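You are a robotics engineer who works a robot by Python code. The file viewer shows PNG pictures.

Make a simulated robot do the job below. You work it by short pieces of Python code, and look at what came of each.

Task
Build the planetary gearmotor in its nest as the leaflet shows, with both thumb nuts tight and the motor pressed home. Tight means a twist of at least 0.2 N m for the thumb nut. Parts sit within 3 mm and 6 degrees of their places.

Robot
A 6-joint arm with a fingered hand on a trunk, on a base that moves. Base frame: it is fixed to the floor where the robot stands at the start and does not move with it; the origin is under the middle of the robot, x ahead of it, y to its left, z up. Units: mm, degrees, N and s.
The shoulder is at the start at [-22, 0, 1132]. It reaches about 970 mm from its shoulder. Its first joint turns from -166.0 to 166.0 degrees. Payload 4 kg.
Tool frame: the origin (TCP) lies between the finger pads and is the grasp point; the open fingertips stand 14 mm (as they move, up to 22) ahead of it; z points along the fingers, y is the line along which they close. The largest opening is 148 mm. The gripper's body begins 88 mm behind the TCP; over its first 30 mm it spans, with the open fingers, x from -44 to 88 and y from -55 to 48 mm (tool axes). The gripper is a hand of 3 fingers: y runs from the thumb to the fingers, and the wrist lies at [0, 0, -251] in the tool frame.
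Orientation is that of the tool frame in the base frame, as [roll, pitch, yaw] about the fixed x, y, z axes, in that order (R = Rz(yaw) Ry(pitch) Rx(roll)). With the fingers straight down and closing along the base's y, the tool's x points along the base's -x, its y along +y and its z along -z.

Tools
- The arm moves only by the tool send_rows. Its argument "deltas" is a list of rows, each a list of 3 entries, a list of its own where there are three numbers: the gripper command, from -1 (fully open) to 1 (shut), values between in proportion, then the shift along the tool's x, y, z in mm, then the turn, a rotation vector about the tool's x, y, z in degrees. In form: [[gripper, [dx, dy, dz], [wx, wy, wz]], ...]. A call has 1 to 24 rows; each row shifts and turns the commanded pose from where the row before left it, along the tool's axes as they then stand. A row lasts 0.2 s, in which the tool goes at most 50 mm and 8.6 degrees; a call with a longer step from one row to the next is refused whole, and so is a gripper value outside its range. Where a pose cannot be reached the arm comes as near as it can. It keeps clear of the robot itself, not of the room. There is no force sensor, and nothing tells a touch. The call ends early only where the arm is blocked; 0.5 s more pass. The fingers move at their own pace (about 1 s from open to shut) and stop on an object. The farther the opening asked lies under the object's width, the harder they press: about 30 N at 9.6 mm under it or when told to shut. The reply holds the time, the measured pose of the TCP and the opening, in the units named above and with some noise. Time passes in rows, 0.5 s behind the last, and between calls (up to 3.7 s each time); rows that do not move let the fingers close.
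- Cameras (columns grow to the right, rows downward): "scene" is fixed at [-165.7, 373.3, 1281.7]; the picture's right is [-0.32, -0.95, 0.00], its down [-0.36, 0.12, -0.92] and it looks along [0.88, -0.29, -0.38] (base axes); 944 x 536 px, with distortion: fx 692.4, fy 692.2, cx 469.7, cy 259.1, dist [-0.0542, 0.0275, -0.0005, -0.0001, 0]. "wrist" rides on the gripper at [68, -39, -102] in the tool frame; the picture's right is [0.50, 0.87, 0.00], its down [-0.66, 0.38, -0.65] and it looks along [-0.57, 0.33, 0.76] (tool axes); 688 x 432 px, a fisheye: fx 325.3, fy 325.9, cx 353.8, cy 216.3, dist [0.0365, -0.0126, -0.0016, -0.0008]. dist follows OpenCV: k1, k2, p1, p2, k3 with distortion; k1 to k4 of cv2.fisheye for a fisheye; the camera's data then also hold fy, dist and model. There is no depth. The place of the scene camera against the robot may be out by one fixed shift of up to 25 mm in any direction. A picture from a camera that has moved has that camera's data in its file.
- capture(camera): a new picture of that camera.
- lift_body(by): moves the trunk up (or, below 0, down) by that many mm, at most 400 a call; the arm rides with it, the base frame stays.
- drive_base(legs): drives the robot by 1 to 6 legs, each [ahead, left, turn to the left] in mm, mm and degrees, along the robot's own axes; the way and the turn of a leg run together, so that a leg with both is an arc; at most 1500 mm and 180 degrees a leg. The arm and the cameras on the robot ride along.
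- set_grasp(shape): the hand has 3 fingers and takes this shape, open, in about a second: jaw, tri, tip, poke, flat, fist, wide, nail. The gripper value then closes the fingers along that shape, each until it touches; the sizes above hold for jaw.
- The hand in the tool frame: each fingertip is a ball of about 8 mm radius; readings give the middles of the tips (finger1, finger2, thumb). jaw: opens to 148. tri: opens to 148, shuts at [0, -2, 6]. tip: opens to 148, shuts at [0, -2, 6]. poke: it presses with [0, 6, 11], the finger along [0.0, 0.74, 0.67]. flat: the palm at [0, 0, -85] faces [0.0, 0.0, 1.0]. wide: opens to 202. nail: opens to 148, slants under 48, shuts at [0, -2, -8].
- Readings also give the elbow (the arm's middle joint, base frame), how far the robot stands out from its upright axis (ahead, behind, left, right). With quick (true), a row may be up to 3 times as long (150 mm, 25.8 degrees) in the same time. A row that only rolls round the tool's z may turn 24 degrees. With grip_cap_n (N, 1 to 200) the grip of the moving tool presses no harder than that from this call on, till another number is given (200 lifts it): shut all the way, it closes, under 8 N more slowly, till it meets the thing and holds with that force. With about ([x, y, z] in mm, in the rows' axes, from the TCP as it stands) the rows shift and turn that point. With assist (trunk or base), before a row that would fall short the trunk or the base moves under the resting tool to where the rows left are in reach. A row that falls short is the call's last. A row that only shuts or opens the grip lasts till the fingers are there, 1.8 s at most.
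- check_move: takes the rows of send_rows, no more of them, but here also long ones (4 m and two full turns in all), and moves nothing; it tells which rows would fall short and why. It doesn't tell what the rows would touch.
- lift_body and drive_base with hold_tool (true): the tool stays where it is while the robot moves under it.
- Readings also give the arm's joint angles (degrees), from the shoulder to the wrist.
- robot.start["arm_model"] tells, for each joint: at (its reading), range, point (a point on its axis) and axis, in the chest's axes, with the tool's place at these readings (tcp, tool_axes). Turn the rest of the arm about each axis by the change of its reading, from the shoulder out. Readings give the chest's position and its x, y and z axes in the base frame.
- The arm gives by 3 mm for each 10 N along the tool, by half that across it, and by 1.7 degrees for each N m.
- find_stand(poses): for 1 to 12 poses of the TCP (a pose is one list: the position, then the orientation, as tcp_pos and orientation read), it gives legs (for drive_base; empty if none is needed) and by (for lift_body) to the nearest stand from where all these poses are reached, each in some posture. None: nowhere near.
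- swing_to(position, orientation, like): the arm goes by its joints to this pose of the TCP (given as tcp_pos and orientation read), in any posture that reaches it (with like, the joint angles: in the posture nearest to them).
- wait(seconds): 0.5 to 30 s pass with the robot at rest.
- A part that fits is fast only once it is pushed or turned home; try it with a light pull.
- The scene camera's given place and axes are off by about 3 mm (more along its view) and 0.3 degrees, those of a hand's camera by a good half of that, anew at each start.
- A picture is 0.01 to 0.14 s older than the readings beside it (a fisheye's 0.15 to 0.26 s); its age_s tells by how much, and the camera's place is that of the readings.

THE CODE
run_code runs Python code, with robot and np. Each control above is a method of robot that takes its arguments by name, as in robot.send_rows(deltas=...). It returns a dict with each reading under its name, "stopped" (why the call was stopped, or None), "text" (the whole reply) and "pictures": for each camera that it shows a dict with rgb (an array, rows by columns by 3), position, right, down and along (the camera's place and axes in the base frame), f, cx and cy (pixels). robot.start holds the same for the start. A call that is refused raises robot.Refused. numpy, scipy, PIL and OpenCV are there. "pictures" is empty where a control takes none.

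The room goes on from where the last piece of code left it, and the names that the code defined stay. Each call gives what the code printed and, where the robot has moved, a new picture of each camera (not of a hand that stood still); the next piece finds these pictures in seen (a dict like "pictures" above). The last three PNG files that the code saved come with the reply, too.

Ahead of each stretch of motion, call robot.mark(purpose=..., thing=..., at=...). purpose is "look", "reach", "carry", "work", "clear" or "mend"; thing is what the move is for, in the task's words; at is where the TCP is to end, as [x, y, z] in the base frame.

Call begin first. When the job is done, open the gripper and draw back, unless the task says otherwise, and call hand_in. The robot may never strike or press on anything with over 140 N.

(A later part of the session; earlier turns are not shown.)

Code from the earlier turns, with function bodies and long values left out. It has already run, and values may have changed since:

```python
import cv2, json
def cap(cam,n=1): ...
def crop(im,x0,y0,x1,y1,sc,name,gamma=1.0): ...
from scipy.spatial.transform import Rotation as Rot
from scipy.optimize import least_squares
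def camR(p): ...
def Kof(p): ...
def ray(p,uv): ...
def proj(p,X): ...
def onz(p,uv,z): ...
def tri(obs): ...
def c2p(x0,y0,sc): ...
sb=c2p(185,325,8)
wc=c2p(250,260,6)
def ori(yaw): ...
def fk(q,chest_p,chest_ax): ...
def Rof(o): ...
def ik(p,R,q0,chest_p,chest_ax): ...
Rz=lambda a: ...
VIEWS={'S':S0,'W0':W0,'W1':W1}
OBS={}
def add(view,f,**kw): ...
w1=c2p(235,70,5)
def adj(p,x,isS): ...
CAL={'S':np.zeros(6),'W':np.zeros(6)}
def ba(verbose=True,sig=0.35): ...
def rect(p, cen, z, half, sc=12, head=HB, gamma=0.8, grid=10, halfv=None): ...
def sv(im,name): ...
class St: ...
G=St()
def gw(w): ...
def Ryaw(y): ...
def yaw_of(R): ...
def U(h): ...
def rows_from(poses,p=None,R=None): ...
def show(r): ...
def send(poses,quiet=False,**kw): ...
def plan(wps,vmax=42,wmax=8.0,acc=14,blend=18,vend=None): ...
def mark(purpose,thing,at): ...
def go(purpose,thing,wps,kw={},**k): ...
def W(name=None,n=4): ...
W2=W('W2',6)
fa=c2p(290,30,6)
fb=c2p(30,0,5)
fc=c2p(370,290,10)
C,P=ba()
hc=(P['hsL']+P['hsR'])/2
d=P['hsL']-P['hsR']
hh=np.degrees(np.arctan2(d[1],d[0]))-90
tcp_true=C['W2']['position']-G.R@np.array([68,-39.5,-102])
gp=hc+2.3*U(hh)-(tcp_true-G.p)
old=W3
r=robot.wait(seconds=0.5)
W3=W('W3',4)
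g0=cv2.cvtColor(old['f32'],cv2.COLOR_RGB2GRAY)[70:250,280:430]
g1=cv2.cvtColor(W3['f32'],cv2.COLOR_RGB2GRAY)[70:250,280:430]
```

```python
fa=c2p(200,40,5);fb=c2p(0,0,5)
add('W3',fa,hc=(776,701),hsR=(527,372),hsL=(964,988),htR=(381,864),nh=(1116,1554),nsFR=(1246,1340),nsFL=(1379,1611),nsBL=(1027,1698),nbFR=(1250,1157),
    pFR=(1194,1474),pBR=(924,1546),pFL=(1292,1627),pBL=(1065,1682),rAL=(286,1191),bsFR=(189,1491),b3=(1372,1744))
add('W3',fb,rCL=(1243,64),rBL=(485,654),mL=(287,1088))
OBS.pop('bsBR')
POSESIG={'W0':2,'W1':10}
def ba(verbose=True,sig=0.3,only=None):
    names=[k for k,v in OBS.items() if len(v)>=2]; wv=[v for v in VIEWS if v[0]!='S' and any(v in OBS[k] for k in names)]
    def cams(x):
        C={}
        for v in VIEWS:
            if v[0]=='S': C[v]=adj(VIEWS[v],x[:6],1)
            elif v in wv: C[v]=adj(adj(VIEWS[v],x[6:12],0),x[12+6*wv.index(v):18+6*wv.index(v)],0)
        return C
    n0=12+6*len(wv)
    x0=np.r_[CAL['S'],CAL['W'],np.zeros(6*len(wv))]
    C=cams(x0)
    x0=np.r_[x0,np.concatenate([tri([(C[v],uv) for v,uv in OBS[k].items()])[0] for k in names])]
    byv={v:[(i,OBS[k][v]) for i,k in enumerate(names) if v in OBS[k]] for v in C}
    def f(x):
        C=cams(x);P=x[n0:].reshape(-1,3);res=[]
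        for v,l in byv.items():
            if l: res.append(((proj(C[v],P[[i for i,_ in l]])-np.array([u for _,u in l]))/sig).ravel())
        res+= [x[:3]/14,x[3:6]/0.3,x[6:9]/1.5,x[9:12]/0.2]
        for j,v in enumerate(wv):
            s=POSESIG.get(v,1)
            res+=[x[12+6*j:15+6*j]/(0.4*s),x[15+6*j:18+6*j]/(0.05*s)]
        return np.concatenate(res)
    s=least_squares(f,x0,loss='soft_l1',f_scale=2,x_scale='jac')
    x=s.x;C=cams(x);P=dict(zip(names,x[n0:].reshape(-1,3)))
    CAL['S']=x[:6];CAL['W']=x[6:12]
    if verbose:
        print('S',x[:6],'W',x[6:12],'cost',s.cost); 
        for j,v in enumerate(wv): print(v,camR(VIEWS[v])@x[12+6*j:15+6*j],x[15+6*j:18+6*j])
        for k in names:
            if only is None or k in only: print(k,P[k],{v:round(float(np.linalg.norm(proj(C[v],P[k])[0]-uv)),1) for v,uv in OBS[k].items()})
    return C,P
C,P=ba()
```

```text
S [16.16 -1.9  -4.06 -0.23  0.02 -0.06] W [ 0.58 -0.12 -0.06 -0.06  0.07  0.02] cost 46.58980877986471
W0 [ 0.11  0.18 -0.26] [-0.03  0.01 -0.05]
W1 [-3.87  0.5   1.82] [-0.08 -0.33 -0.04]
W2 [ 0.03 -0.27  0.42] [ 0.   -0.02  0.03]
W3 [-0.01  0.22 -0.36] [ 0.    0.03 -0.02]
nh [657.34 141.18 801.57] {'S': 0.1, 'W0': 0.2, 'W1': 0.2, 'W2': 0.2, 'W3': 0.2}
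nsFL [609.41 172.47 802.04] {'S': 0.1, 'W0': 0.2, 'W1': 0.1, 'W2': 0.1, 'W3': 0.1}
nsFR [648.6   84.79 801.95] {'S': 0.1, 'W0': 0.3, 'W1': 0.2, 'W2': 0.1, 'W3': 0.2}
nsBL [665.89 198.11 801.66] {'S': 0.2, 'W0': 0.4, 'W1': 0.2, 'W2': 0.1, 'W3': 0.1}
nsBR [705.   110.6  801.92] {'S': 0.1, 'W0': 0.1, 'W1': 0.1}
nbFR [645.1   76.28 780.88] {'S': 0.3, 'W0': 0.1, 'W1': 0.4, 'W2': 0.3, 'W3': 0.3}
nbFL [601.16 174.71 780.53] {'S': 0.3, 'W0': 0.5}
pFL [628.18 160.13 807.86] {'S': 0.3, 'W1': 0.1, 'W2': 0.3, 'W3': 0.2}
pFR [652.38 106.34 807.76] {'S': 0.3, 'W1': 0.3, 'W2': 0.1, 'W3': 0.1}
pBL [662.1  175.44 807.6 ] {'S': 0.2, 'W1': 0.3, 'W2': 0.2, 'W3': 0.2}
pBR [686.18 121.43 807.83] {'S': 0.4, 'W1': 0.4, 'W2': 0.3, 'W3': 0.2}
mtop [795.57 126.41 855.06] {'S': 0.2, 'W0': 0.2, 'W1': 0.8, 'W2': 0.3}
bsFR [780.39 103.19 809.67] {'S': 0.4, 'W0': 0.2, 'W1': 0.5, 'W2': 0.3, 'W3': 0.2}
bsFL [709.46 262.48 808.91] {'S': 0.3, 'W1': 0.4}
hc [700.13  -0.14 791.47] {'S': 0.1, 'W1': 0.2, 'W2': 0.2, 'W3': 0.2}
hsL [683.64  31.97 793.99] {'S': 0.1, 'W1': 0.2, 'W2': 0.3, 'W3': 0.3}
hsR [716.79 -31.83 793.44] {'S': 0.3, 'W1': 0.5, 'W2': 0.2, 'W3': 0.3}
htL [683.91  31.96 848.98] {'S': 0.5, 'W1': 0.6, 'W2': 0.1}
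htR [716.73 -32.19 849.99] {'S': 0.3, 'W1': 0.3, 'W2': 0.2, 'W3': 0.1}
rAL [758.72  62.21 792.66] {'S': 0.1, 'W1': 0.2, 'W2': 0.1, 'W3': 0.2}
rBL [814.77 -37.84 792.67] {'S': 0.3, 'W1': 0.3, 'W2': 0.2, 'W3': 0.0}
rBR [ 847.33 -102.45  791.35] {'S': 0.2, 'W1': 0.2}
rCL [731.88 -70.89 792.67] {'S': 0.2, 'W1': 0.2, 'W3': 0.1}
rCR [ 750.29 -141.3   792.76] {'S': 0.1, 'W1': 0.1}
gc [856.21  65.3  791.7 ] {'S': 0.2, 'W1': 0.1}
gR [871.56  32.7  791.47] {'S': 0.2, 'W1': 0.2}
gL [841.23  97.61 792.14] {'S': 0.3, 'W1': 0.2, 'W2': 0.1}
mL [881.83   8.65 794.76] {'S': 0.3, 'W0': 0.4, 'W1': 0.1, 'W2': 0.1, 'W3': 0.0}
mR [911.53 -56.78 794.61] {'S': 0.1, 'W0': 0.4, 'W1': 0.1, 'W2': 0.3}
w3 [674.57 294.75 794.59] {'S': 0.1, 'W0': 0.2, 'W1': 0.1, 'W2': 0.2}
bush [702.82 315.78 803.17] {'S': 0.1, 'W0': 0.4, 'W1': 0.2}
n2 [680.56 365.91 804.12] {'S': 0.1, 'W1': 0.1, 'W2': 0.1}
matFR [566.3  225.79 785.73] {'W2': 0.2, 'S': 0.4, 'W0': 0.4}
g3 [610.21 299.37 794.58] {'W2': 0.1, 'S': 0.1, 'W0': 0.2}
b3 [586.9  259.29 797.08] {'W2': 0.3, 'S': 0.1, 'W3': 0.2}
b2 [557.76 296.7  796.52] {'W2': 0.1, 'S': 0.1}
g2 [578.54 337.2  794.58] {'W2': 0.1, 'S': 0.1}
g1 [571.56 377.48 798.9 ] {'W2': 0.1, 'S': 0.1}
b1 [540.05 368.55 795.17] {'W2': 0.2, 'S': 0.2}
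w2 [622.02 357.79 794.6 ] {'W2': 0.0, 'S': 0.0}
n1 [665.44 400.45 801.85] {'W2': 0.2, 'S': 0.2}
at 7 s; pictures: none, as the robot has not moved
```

```python
# camera in tool frame (nominal)
al=np.array([-np.sin(np.radians(40.8))*np.cos(np.radians(30)),np.sin(np.radians(40.8))*.5,np.cos(np.radians(40.8))]); rt=np.array([.5,np.sqrt(.75),0]); dn=np.cross(al,rt)
print(al,dn)
def toolcam(pos=(68,-39.2,-102),img=None):
    q={k:W3[k] for k in ('f','fy','cx','cy','dist','model')}
    q.update(position=np.array(pos,float),right=rt,down=dn,along=al); return q
TC=toolcam()
def sphere_outline(p,c,r,n=60):
    d=c-p['position'];D=np.linalg.norm(d);d=d/D
    a=np.cross(d,[0,0,1.]);a/=np.linalg.norm(a);b=np.cross(d,a);t=np.linspace(0,2*np.pi,n)
    return c-d*r*r/D+(np.cos(t)[:,None]*a+np.sin(t)[:,None]*b)*r*np.sqrt(1-r*r/D/D)
def overlay(img,cam,curves,box,sc,name,gamma=0.8,col=(255,255,0)):
    x0,y0,x1,y1=box
    c=cv2.resize(img[y0:y1,x0:x1].astype(np.float32),None,fx=sc,fy=sc,interpolation=cv2.INTER_CUBIC)
    c=(255*(np.clip(c,0,255)/255)**gamma).astype(np.uint8).copy()
    for cu in curves:
        uv=(proj(cam,cu)-[x0,y0]+.5)*sc-.5
        for u in uv: cv2.circle(c,(int(round(u[0])),int(round(u[1]))),1,col,-1)
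    if name: sv(c,name)
    return c
overlay(W3['f32'],TC,[sphere_outline(TC,np.array(t),8) for t in r['fingertips']],(190,90,520,310),5,'a.png')
```

```text
[-0.57  0.33  0.76] [-0.66  0.38 -0.65]
at 7 s; pictures: a.png
```

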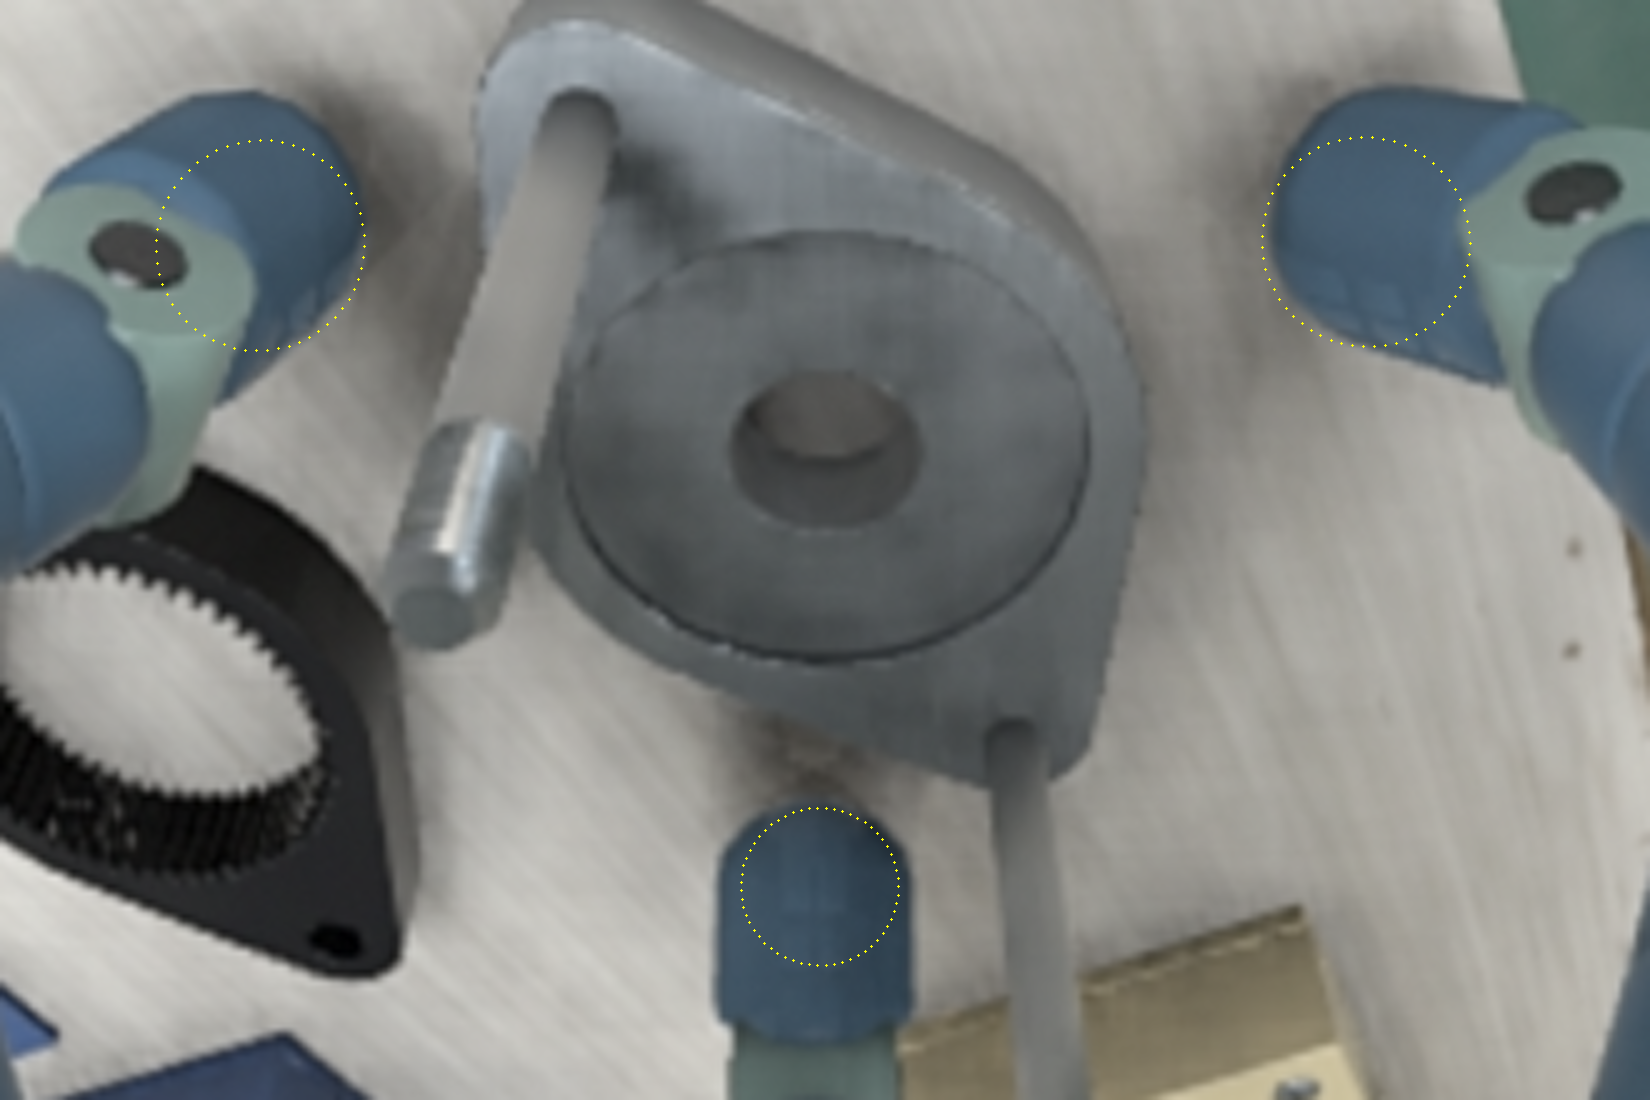

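```python
CAMT=np.array([68,-39.2,-102.])
def tcpcam(p): return p['position']-G.R@CAMT
def hold(n=1,g=None): return [(G.p.copy(),G.R.copy(),G.g if g is None else g)]*n
def go(purpose,thing,wps,kw={},settle=2,**k):
    ps=plan(wps,**k); mark(purpose,thing,ps[-1][0]); return send(ps+[ps[-1]]*settle,**kw)
def grip(cap_n,thing,purpose='reach'):
    mark(purpose,thing,G.p); return send(hold(1,1.0),grip_cap_n=cap_n)
hc=(P['hsL']+P['hsR'])/2; d=P['hsL']-P['hsR']; hh=np.degrees(np.arctan2(d[1],d[0]))-90
now=tcpcam(adj(C['W3'],-CAL['W'],0)); want=hc+2.3*U(hh); want[2]=796.8
print(hc,hh,now,want)
r=go('reach','output housing',[dict(p=G.p+want-now,yaw=210+hh,v=8)],settle=0)
r=grip(15,'output housing')
W4=W(None,3); print(tcpcam(W4))
crop(W4['f32'],200,40,520,400,4,'a.png',0.9)
```

```text
[700.21   0.07 793.72] 27.450112843529524 [701.53   1.12 803.14] [702.26   1.13 796.8 ]
t 8.1 tcp [702.5   0.1 796.7] cmd [702.     1.74 794.66] err [ 0.5  -1.64  2.04] rot err [-0.17  0.11  0.35] yaw 237.5 w 81.5 stopped None
   tips [[41.8, 23.7, 6.2], [-41.8, 24.0, 5.5], [-0.1, -49.0, 5.6]] q [12.5, 40.0, 0.0, 113.5, 4.2, 19.7, -139.4]
t 9.6 tcp [702.3   0.1 796.4] cmd [702.     1.74 794.66] err [ 0.3  -1.64  1.74] rot err [-0.17  0.11  0.35] yaw 237.5 w 52.9 stopped None
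   tips [[30.2, 16.9, 6.0], [-31.9, 15.6, 5.8], [-0.1, -32.6, 4.3]] q [12.5, 40.0, 0.0, 113.5, 4.2, 19.6, -139.4]
[703.44   1.61 797.4 ]
at 10 s; pictures: scene, wrist, a.png
```

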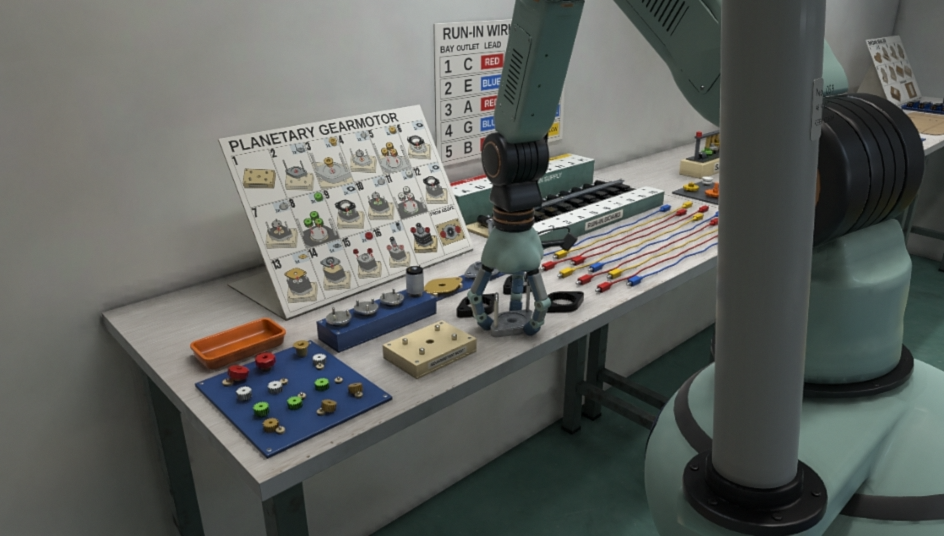

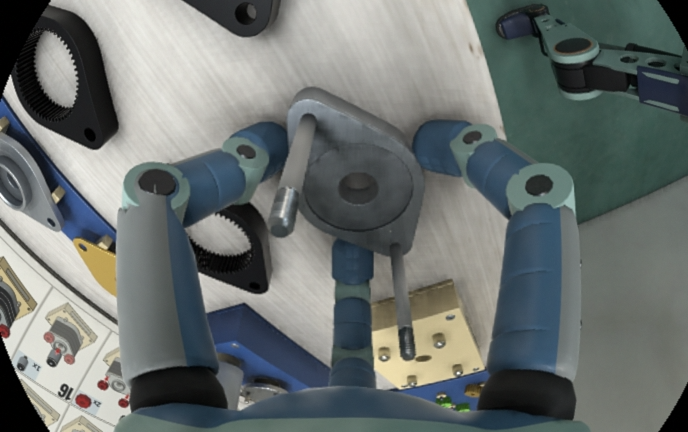

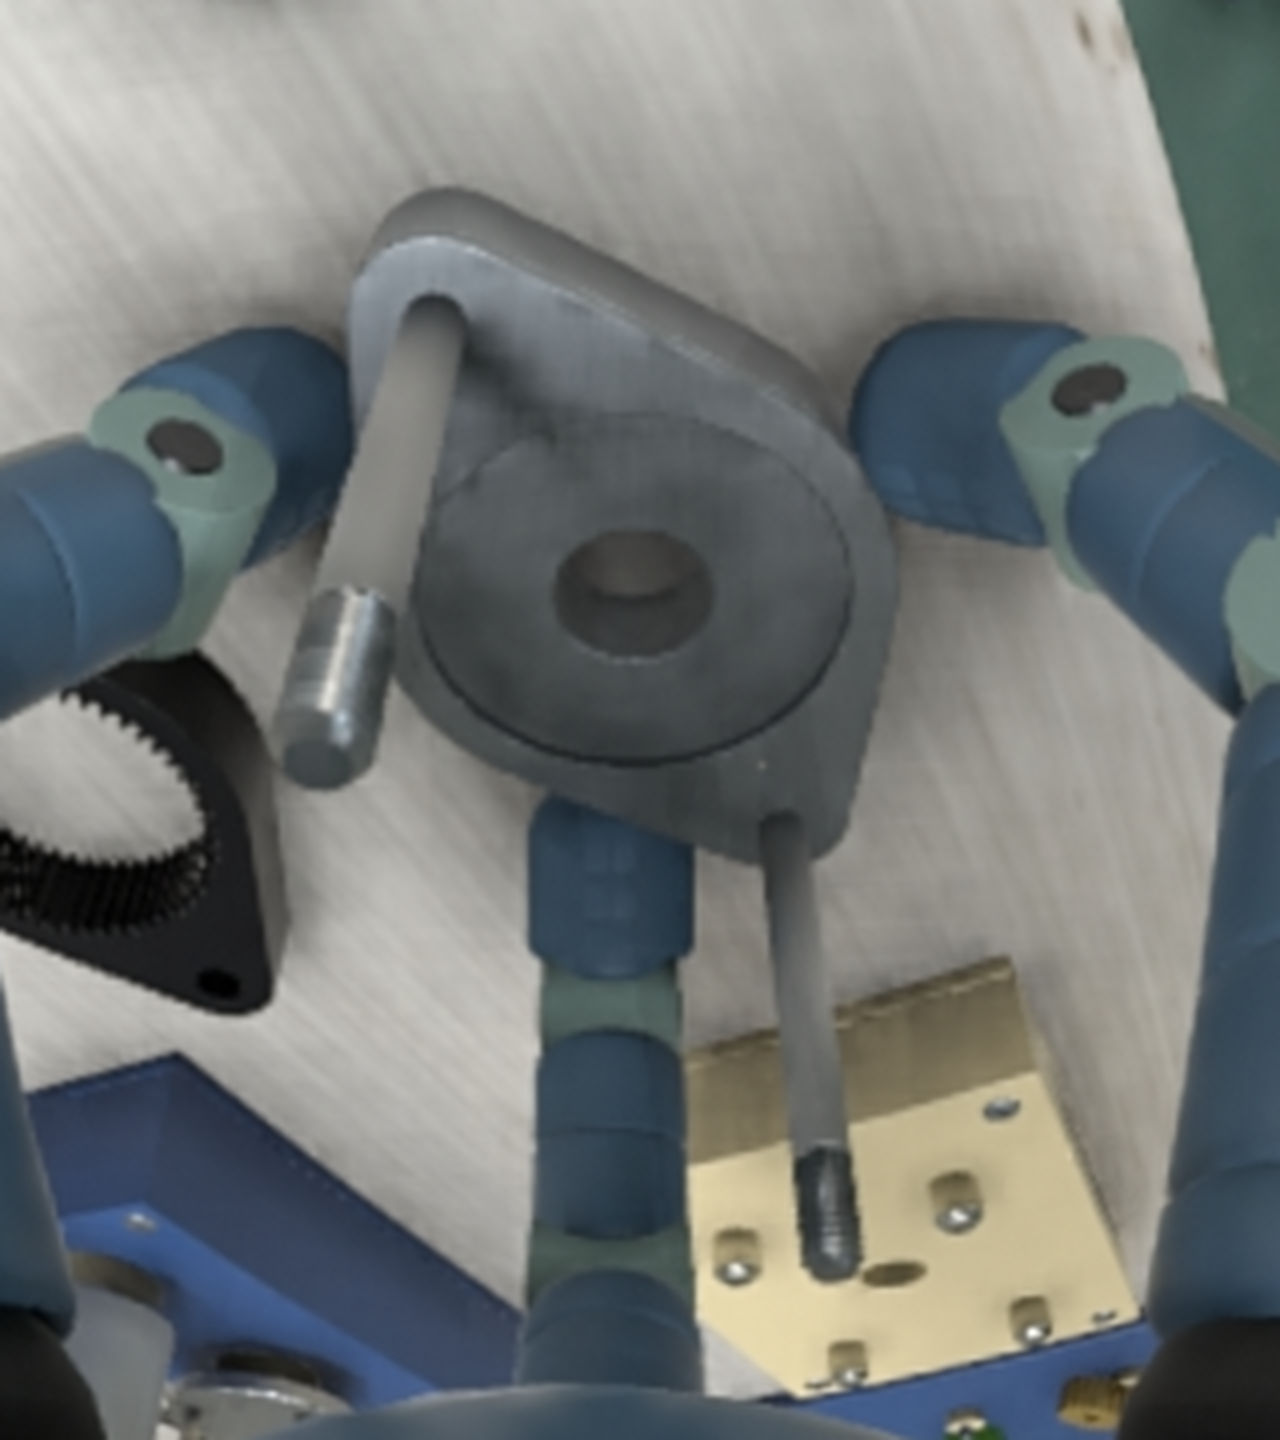

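```python
TC=adj(toolcam(CAMT),CAL['W'],0)
Rflip=np.diag([1,-1,-1.])
def circle(c,r,n=72):
    t=np.linspace(0,2*np.pi,n,endpoint=False); return np.array(c,float)+np.stack([r*np.cos(t),r*np.sin(t),0*t],1)
def lozenge(z,R=27.0,r=7.6,d=36,n=160):
    t=np.linspace(0,2*np.pi,n,endpoint=False); out=[]
    pts=np.vstack([circle((0,0,z),R,180),circle((0,d,z),r,60),circle((0,-d,z),r,60)])
    from scipy.spatial import ConvexHull
    h=pts[ConvexHull(pts[:,:2]).vertices]; h=np.vstack([h,h[:1]]); s=np.r_[0,np.cumsum(np.linalg.norm(np.diff(h,axis=0),axis=1))]
    ss=np.linspace(0,s[-1],n); return np.stack([np.interp(ss,s,h[:,j]) for j in range(3)],1)
def pnp(cam,model,uv,p0,R0,tilt_sig=None):
    model=np.array(model,float);uv=np.array(uv,float)
    def f(x):
        R=R0@Rot.from_rotvec(np.radians(x[3:])).as_matrix()
        e=((proj(cam,model@R.T+x[:3])-uv)/0.3).ravel()
        return e if tilt_sig is None else np.r_[e,x[3:5]/tilt_sig]
    s=least_squares(f,np.r_[p0,0,0,0]); 
    return s.x[:3],R0@Rot.from_rotvec(np.radians(s.x[3:])).as_matrix(),s.x[3:],np.round(np.linalg.norm(s.fun[:2*len(uv)].reshape(-1,2),axis=1)*.3,2)
f4=c2p(200,40,4)
# housing frame: origin flange top centre, x = away from robot, y = left
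HM=[(0,0,-2.0),(0,-36,0),(0,36,0),(0,-36,56.3)]
R0=Ryaw(237.5).T@Rz(27.5)
hp,hR,x,e=pnp(TC,HM,[f4(634,594),f4(436,320),f4(782,828),f4(317,762)],[0,0,3],R0); print(hp,x,e)
T=lambda X:np.array(X)@hR.T+hp
overlay(W4['f32'],TC,[T(lozenge(0)),T(lozenge(-12.5)),T(circle((0,0,0),21)),T(circle((0,0,-2),7.5)),T(circle((0,36,56.3),2.5,20))]+[sphere_outline(TC,np.array(t),8) for t in r['fingertips']],(220,70,500,370),5,'a.png')
for t in r['fingertips']: print((np.array(t)-hp)@hR)
```

```text
[2.   1.81 3.08] [ 0.23 -0.11 -0.82] [0.58 0.21 0.35 0.03]
[-31.95  -1.5   -2.86]
[22.05 29.2  -2.88]
[ 19.43 -28.48  -1.14]
at 10 s; pictures: a.png
```

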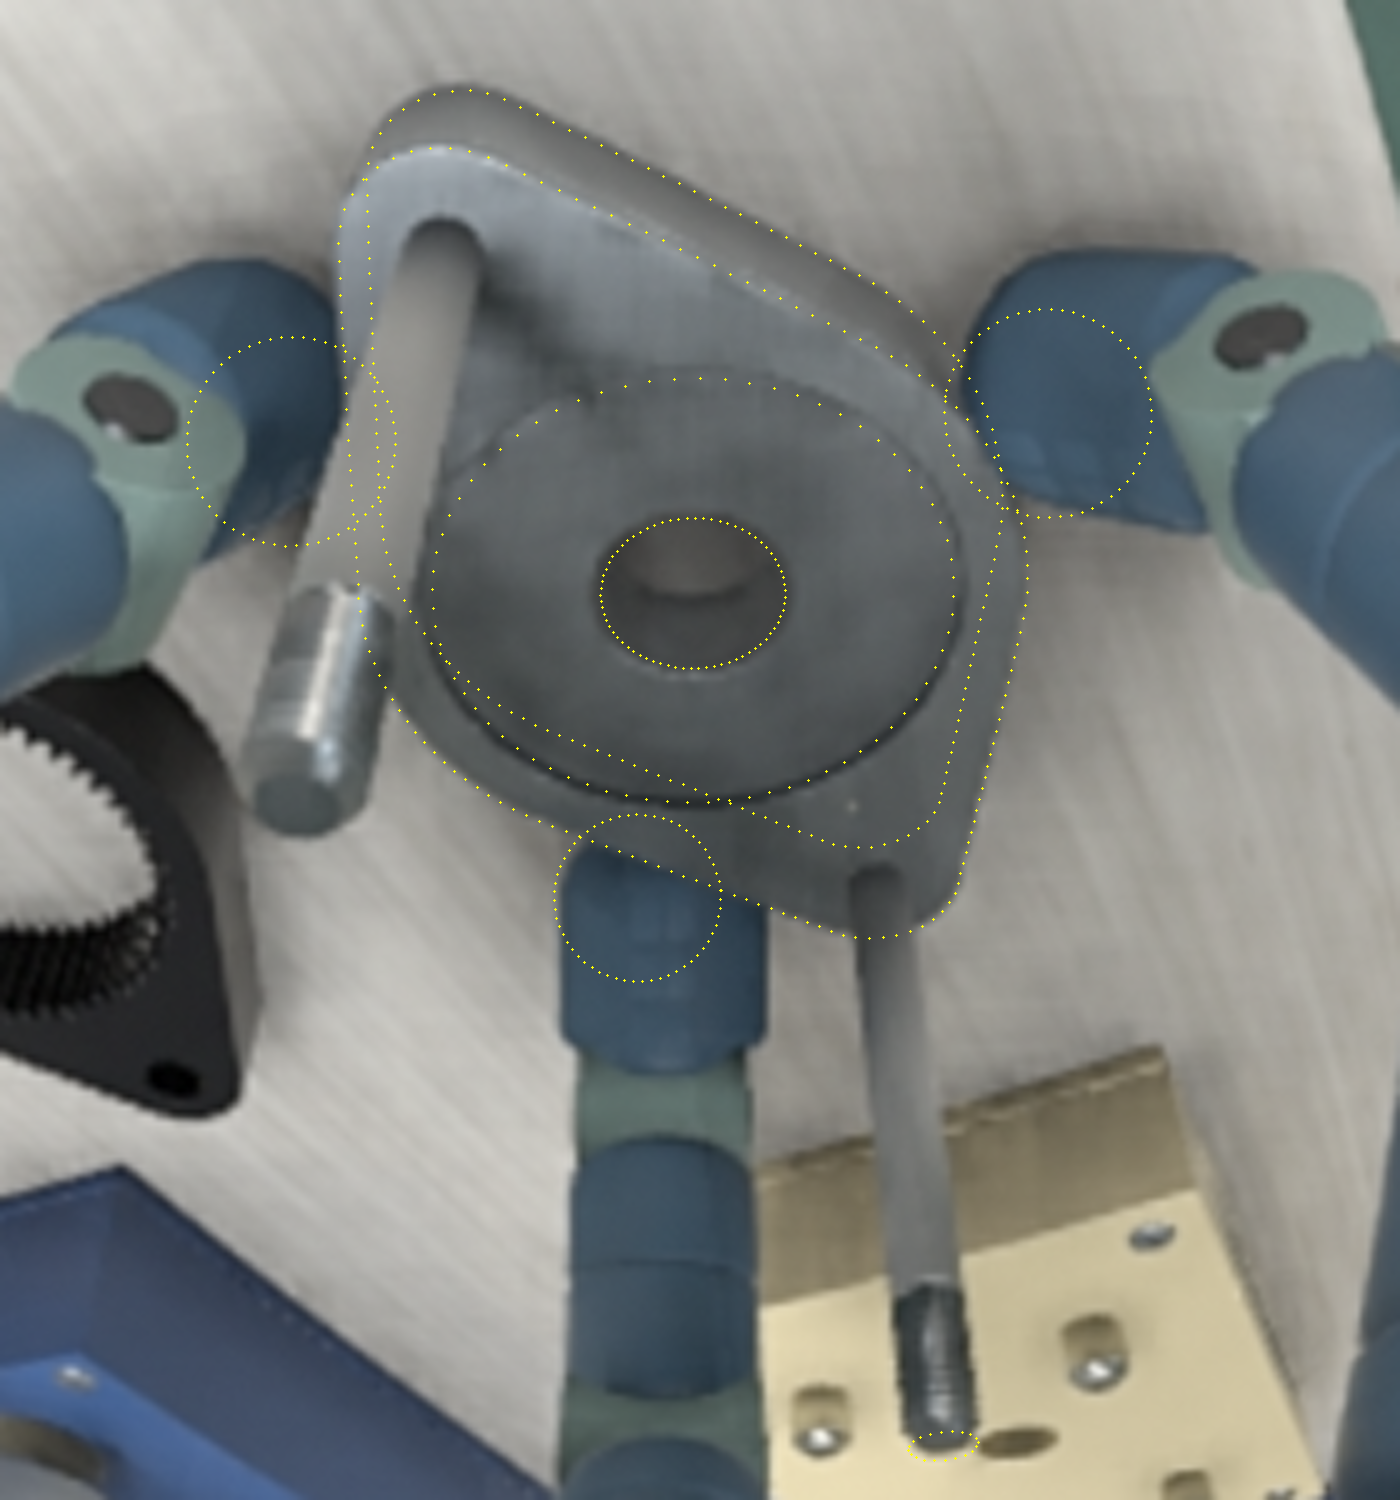

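```python
NC=np.array([657.25,141.35,801.8]); HN=24.25
def tool_for(objp,objR,hp,hR):
    R=objR@hR.T; return objp-R@hp,R
# keep the tool upright: only yaw of the in-hand pose is compensated
yawrel=yaw_of(G.R@hR)-yaw_of(G.R); 
yw=(HN-yawrel)%360; R=Ryaw(yw)
OFF=np.array([0.9,-0.4,2.4])
tp=NC+[0,0,12.5+13]-R@hp-OFF; print(yw,tp)
r=go('carry','output housing',[dict(p=G.p+[0,0,42],v=25),dict(p=tp+[0,0,10],yaw=yw),dict(p=tp,v=10)])
W5=W('W5',4); print(tcpcam(W5))
crop(W5['f32'],200,40,520,380,5,'a.png',0.9)
```

```text
235.07040182954447 [658.98 142.36 827.98]
t 11.9 tcp [658.5 140.2 829.1] cmd [658.98 142.36 827.98] err [-0.48 -2.16  1.12] rot err [ 0.03 -0.14  0.43] yaw 235.1 w 52.5 stopped None
   tips [[31.0, 17.5, 6.3], [-30.0, 16.4, 3.8], [-0.1, -32.6, 4.3]] q [-5.7, 36.0, 0.0, 112.5, -1.9, 24.2, -113.3]
[661.6  141.09 828.9 ]
at 12 s; pictures: scene, wrist, a.png
```

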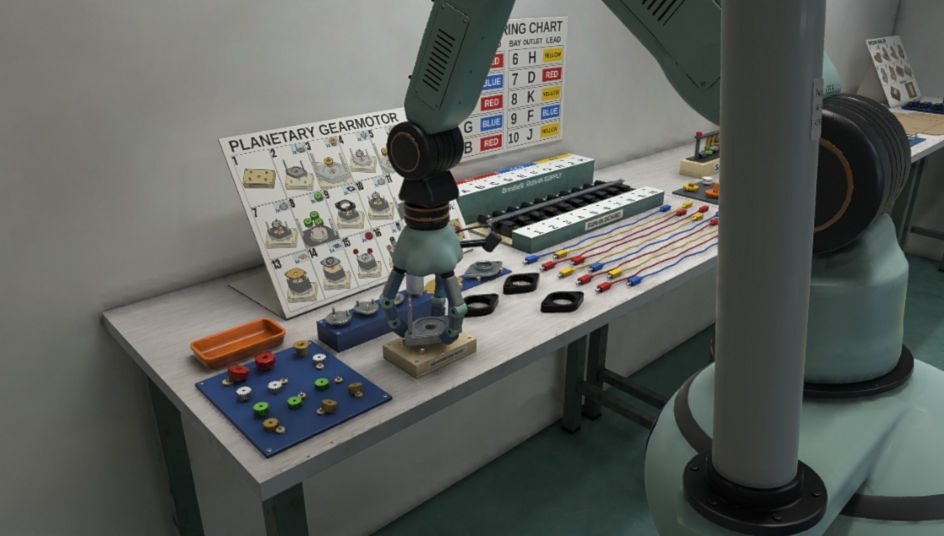

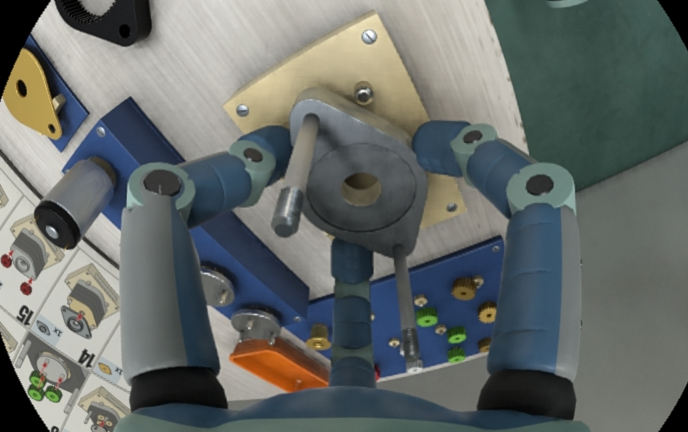

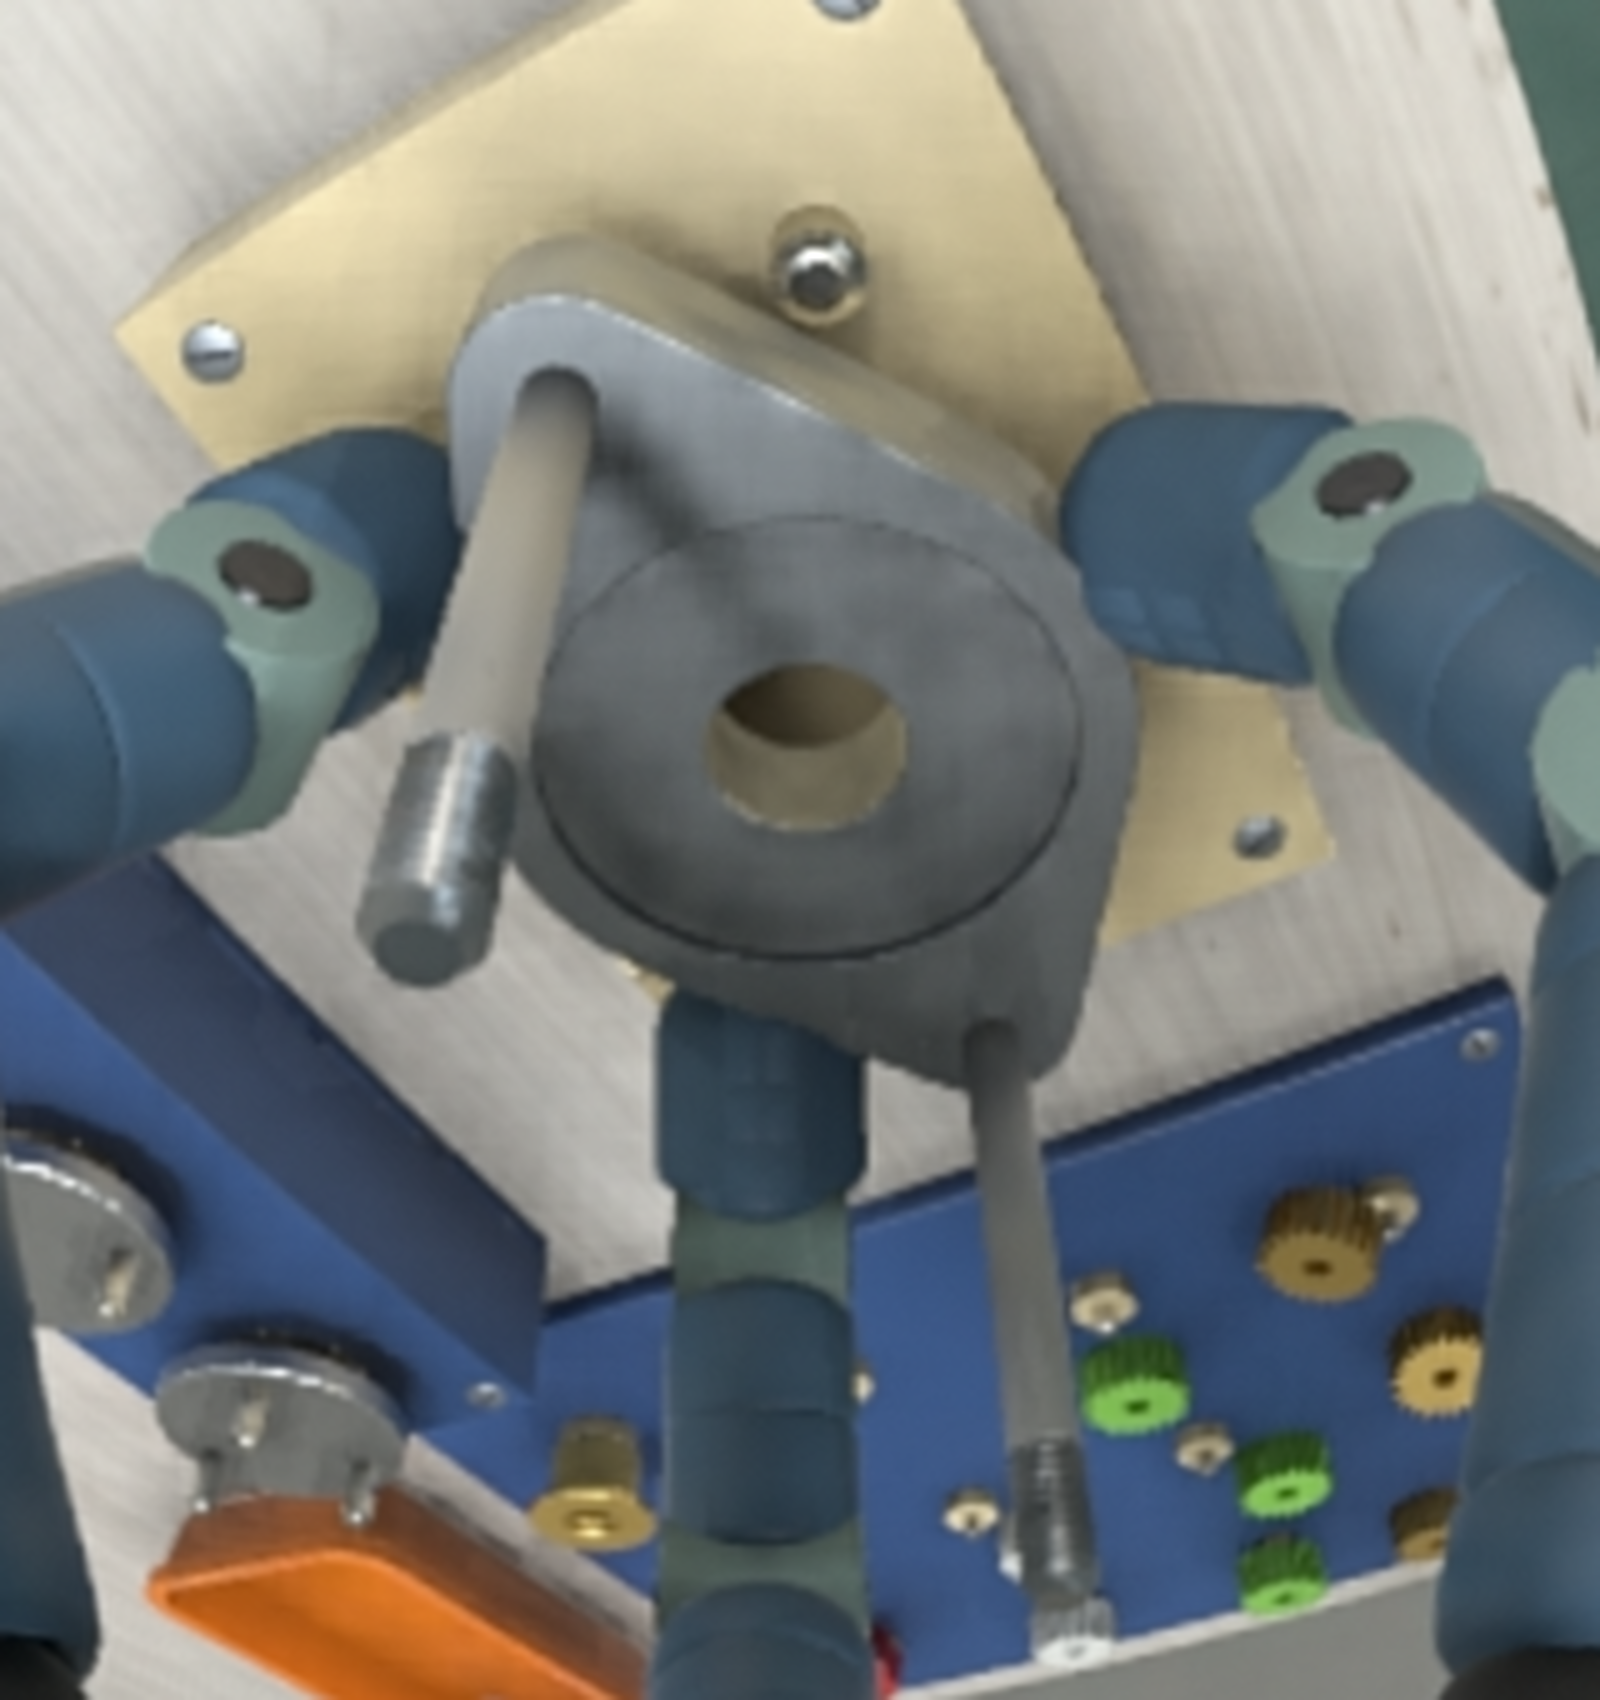

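```python
crop(W5['f32'],340,10,400,110,12,'a.png',0.9)
crop(W5['f32'],0,60,170,300,6,'b.png',0.9)
```

```text
at 12 s; pictures: a.png, b.png
```

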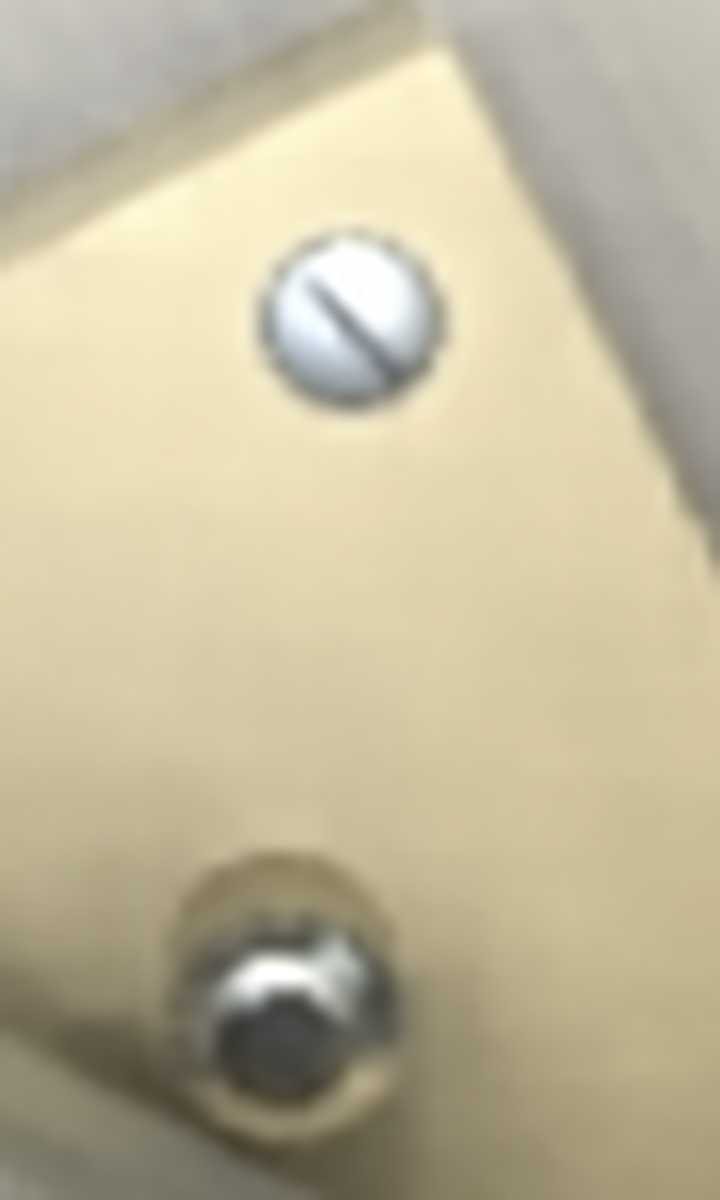

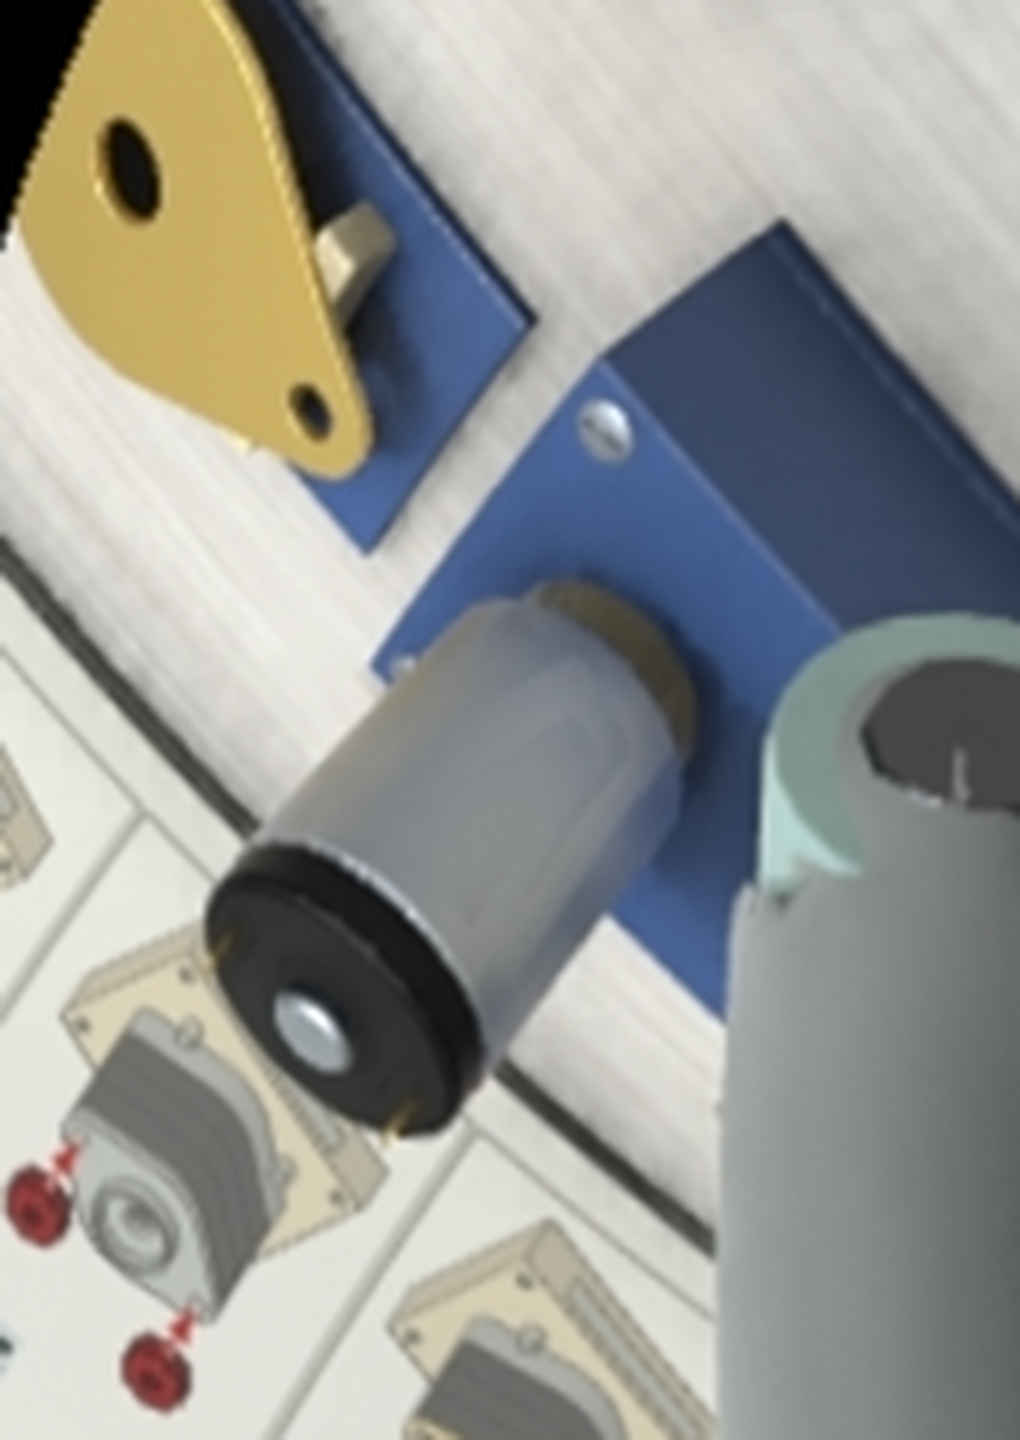

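```python
f5=c2p(200,40,5);fa=c2p(340,10,12);fb=c2p(0,60,6)
add('W5',f5,nsBR=(213,351),nsFL=(1259,836),matFR=(1479,1043),bsFL=(486,1394),b3=(1318,1268),b2=(1444,1378),g3=(1137,1406),g2=(1287,1493),g1=(1284,1598),bush=(592,1521),w1=(1074,1649))
add('W5',fa,nsFR=(352,320))
add('W5',fb,bsFR=(606,429),gc=(131,170),gL=(311,411),mtop=(310,1033))
C,P=ba(only=['nh','nsFL','nsFR','nsBL','nsBR','bush','b3','b2','g1','g2','g3','w1','mtop','gc','gL','bsFR','bsFL','nbFR'])
cam=C['W5']
hw,hRw,x,e=pnp(cam,HM,[f5(806,746),f5(557,400),f5(992,1040),f5(421,952)],NC+[0,0,25],Rz(HN)); print('housing',hw,x,e)
NC=(P['nsFL']+P['nsFR']+P['nsBL']+P['nsBR'])/4; d=P['nsFL']-P['nsFR']+P['nsBL']-P['nsBR']; HN2=np.degrees(np.arctan2(d[1],d[0]))-90; print(NC,HN2)
T=lambda X:np.array(X)@hRw.T+hw
N=lambda X:np.array(X)@Rz(HN2).T+NC
overlay(W5['f32'],cam,[T(lozenge(0)),T(lozenge(-12.5)),T(circle((0,0,-2),7.5)),T(circle((0,36,56.3),2.5,20)),N(circle((-18.5,-29.5,-.3),3.6,30)),N(circle((-18.5,-29.5,8),2,20))],(220,20,500,370),5,'a.png')
print('cam tcp',cam['position']-G.R@TC['position'])
```

```text
S [14.53 -3.56 -5.62 -0.32  0.14 -0.09] W [ 1.32 -0.57 -0.47 -0.02 -0.09  0.16] cost 63.14061806131669
W0 [ 0.13  0.43 -0.25] [-0.05  0.03 -0.08]
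W1 [-4.16  0.42  1.89] [-0.1  -0.39 -0.07]
W2 [ 0.24 -0.21  0.29] [ 0.02 -0.07  0.01]
W3 [ 0.35  0.26 -0.56] [ 0.02  0.01 -0.01]
W5 [-0.72 -0.09  0.24] [-0.02  0.04  0.02]
nh [657.87 140.72 801.15] {'S': 0.1, 'W0': 0.2, 'W1': 0.2, 'W2': 0.2, 'W3': 0.2}
nsFL [610.09 171.88 801.58] {'S': 0.2, 'W0': 0.2, 'W1': 0.2, 'W2': 0.2, 'W3': 0.0, 'W5': 0.3}
nsFR [648.93  84.36 801.59] {'S': 0.1, 'W0': 0.3, 'W1': 0.2, 'W2': 0.1, 'W3': 0.2, 'W5': 0.1}
nsBL [666.64 197.74 801.13] {'S': 0.2, 'W0': 0.4, 'W1': 0.1, 'W2': 0.0, 'W3': 0.1}
nsBR [705.38 109.57 801.48] {'S': 0.2, 'W0': 0.2, 'W1': 0.3, 'W5': 0.2}
nbFR [645.41  75.78 780.56] {'S': 0.4, 'W0': 0.2, 'W1': 0.4, 'W2': 0.3, 'W3': 0.3}
mtop [796.29 125.95 855.05] {'S': 0.1, 'W0': 0.5, 'W1': 1.2, 'W2': 0.3, 'W5': 0.6}
bsFR [780.96 102.72 809.06] {'S': 0.4, 'W0': 0.2, 'W1': 0.6, 'W2': 0.3, 'W3': 0.3, 'W5': 0.1}
bsFL [710.51 262.27 808.43] {'S': 0.4, 'W1': 0.2, 'W5': 0.1}
gc [856.7   64.27 790.78] {'S': 0.0, 'W1': 0.4, 'W5': 0.1}
gL [842.09  97.06 791.22] {'S': 0.4, 'W1': 0.2, 'W2': 0.2, 'W5': 0.2}
bush [704.29 315.62 802.19] {'S': 0.2, 'W0': 0.4, 'W1': 0.1, 'W5': 0.1}
g3 [611.41 299.36 793.85] {'W2': 0.2, 'S': 0.1, 'W0': 0.2, 'W5': 0.1}
b3 [588.05 259.29 796.47] {'W2': 0.2, 'S': 0.2, 'W3': 0.4, 'W5': 0.3}
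b2 [558.93 296.83 795.89] {'W2': 0.0, 'S': 0.3, 'W5': 0.2}
g2 [579.46 337.28 793.84] {'W2': 0.3, 'S': 0.0, 'W5': 0.2}
g1 [573.26 377.78 797.89] {'W2': 0.3, 'S': 0.1, 'W5': 0.2}
w1 [615.8  396.37 797.43] {'S': 0.3, 'W5': 0.2}
housing [656.29 139.67 827.16] [ 0.47 -0.84  0.49] [0.53 0.19 0.32 0.02]
[657.76 140.89 801.45] 23.829018780118943
cam tcp [660.09 140.45 829.16]
at 12 s; pictures: a.png
```

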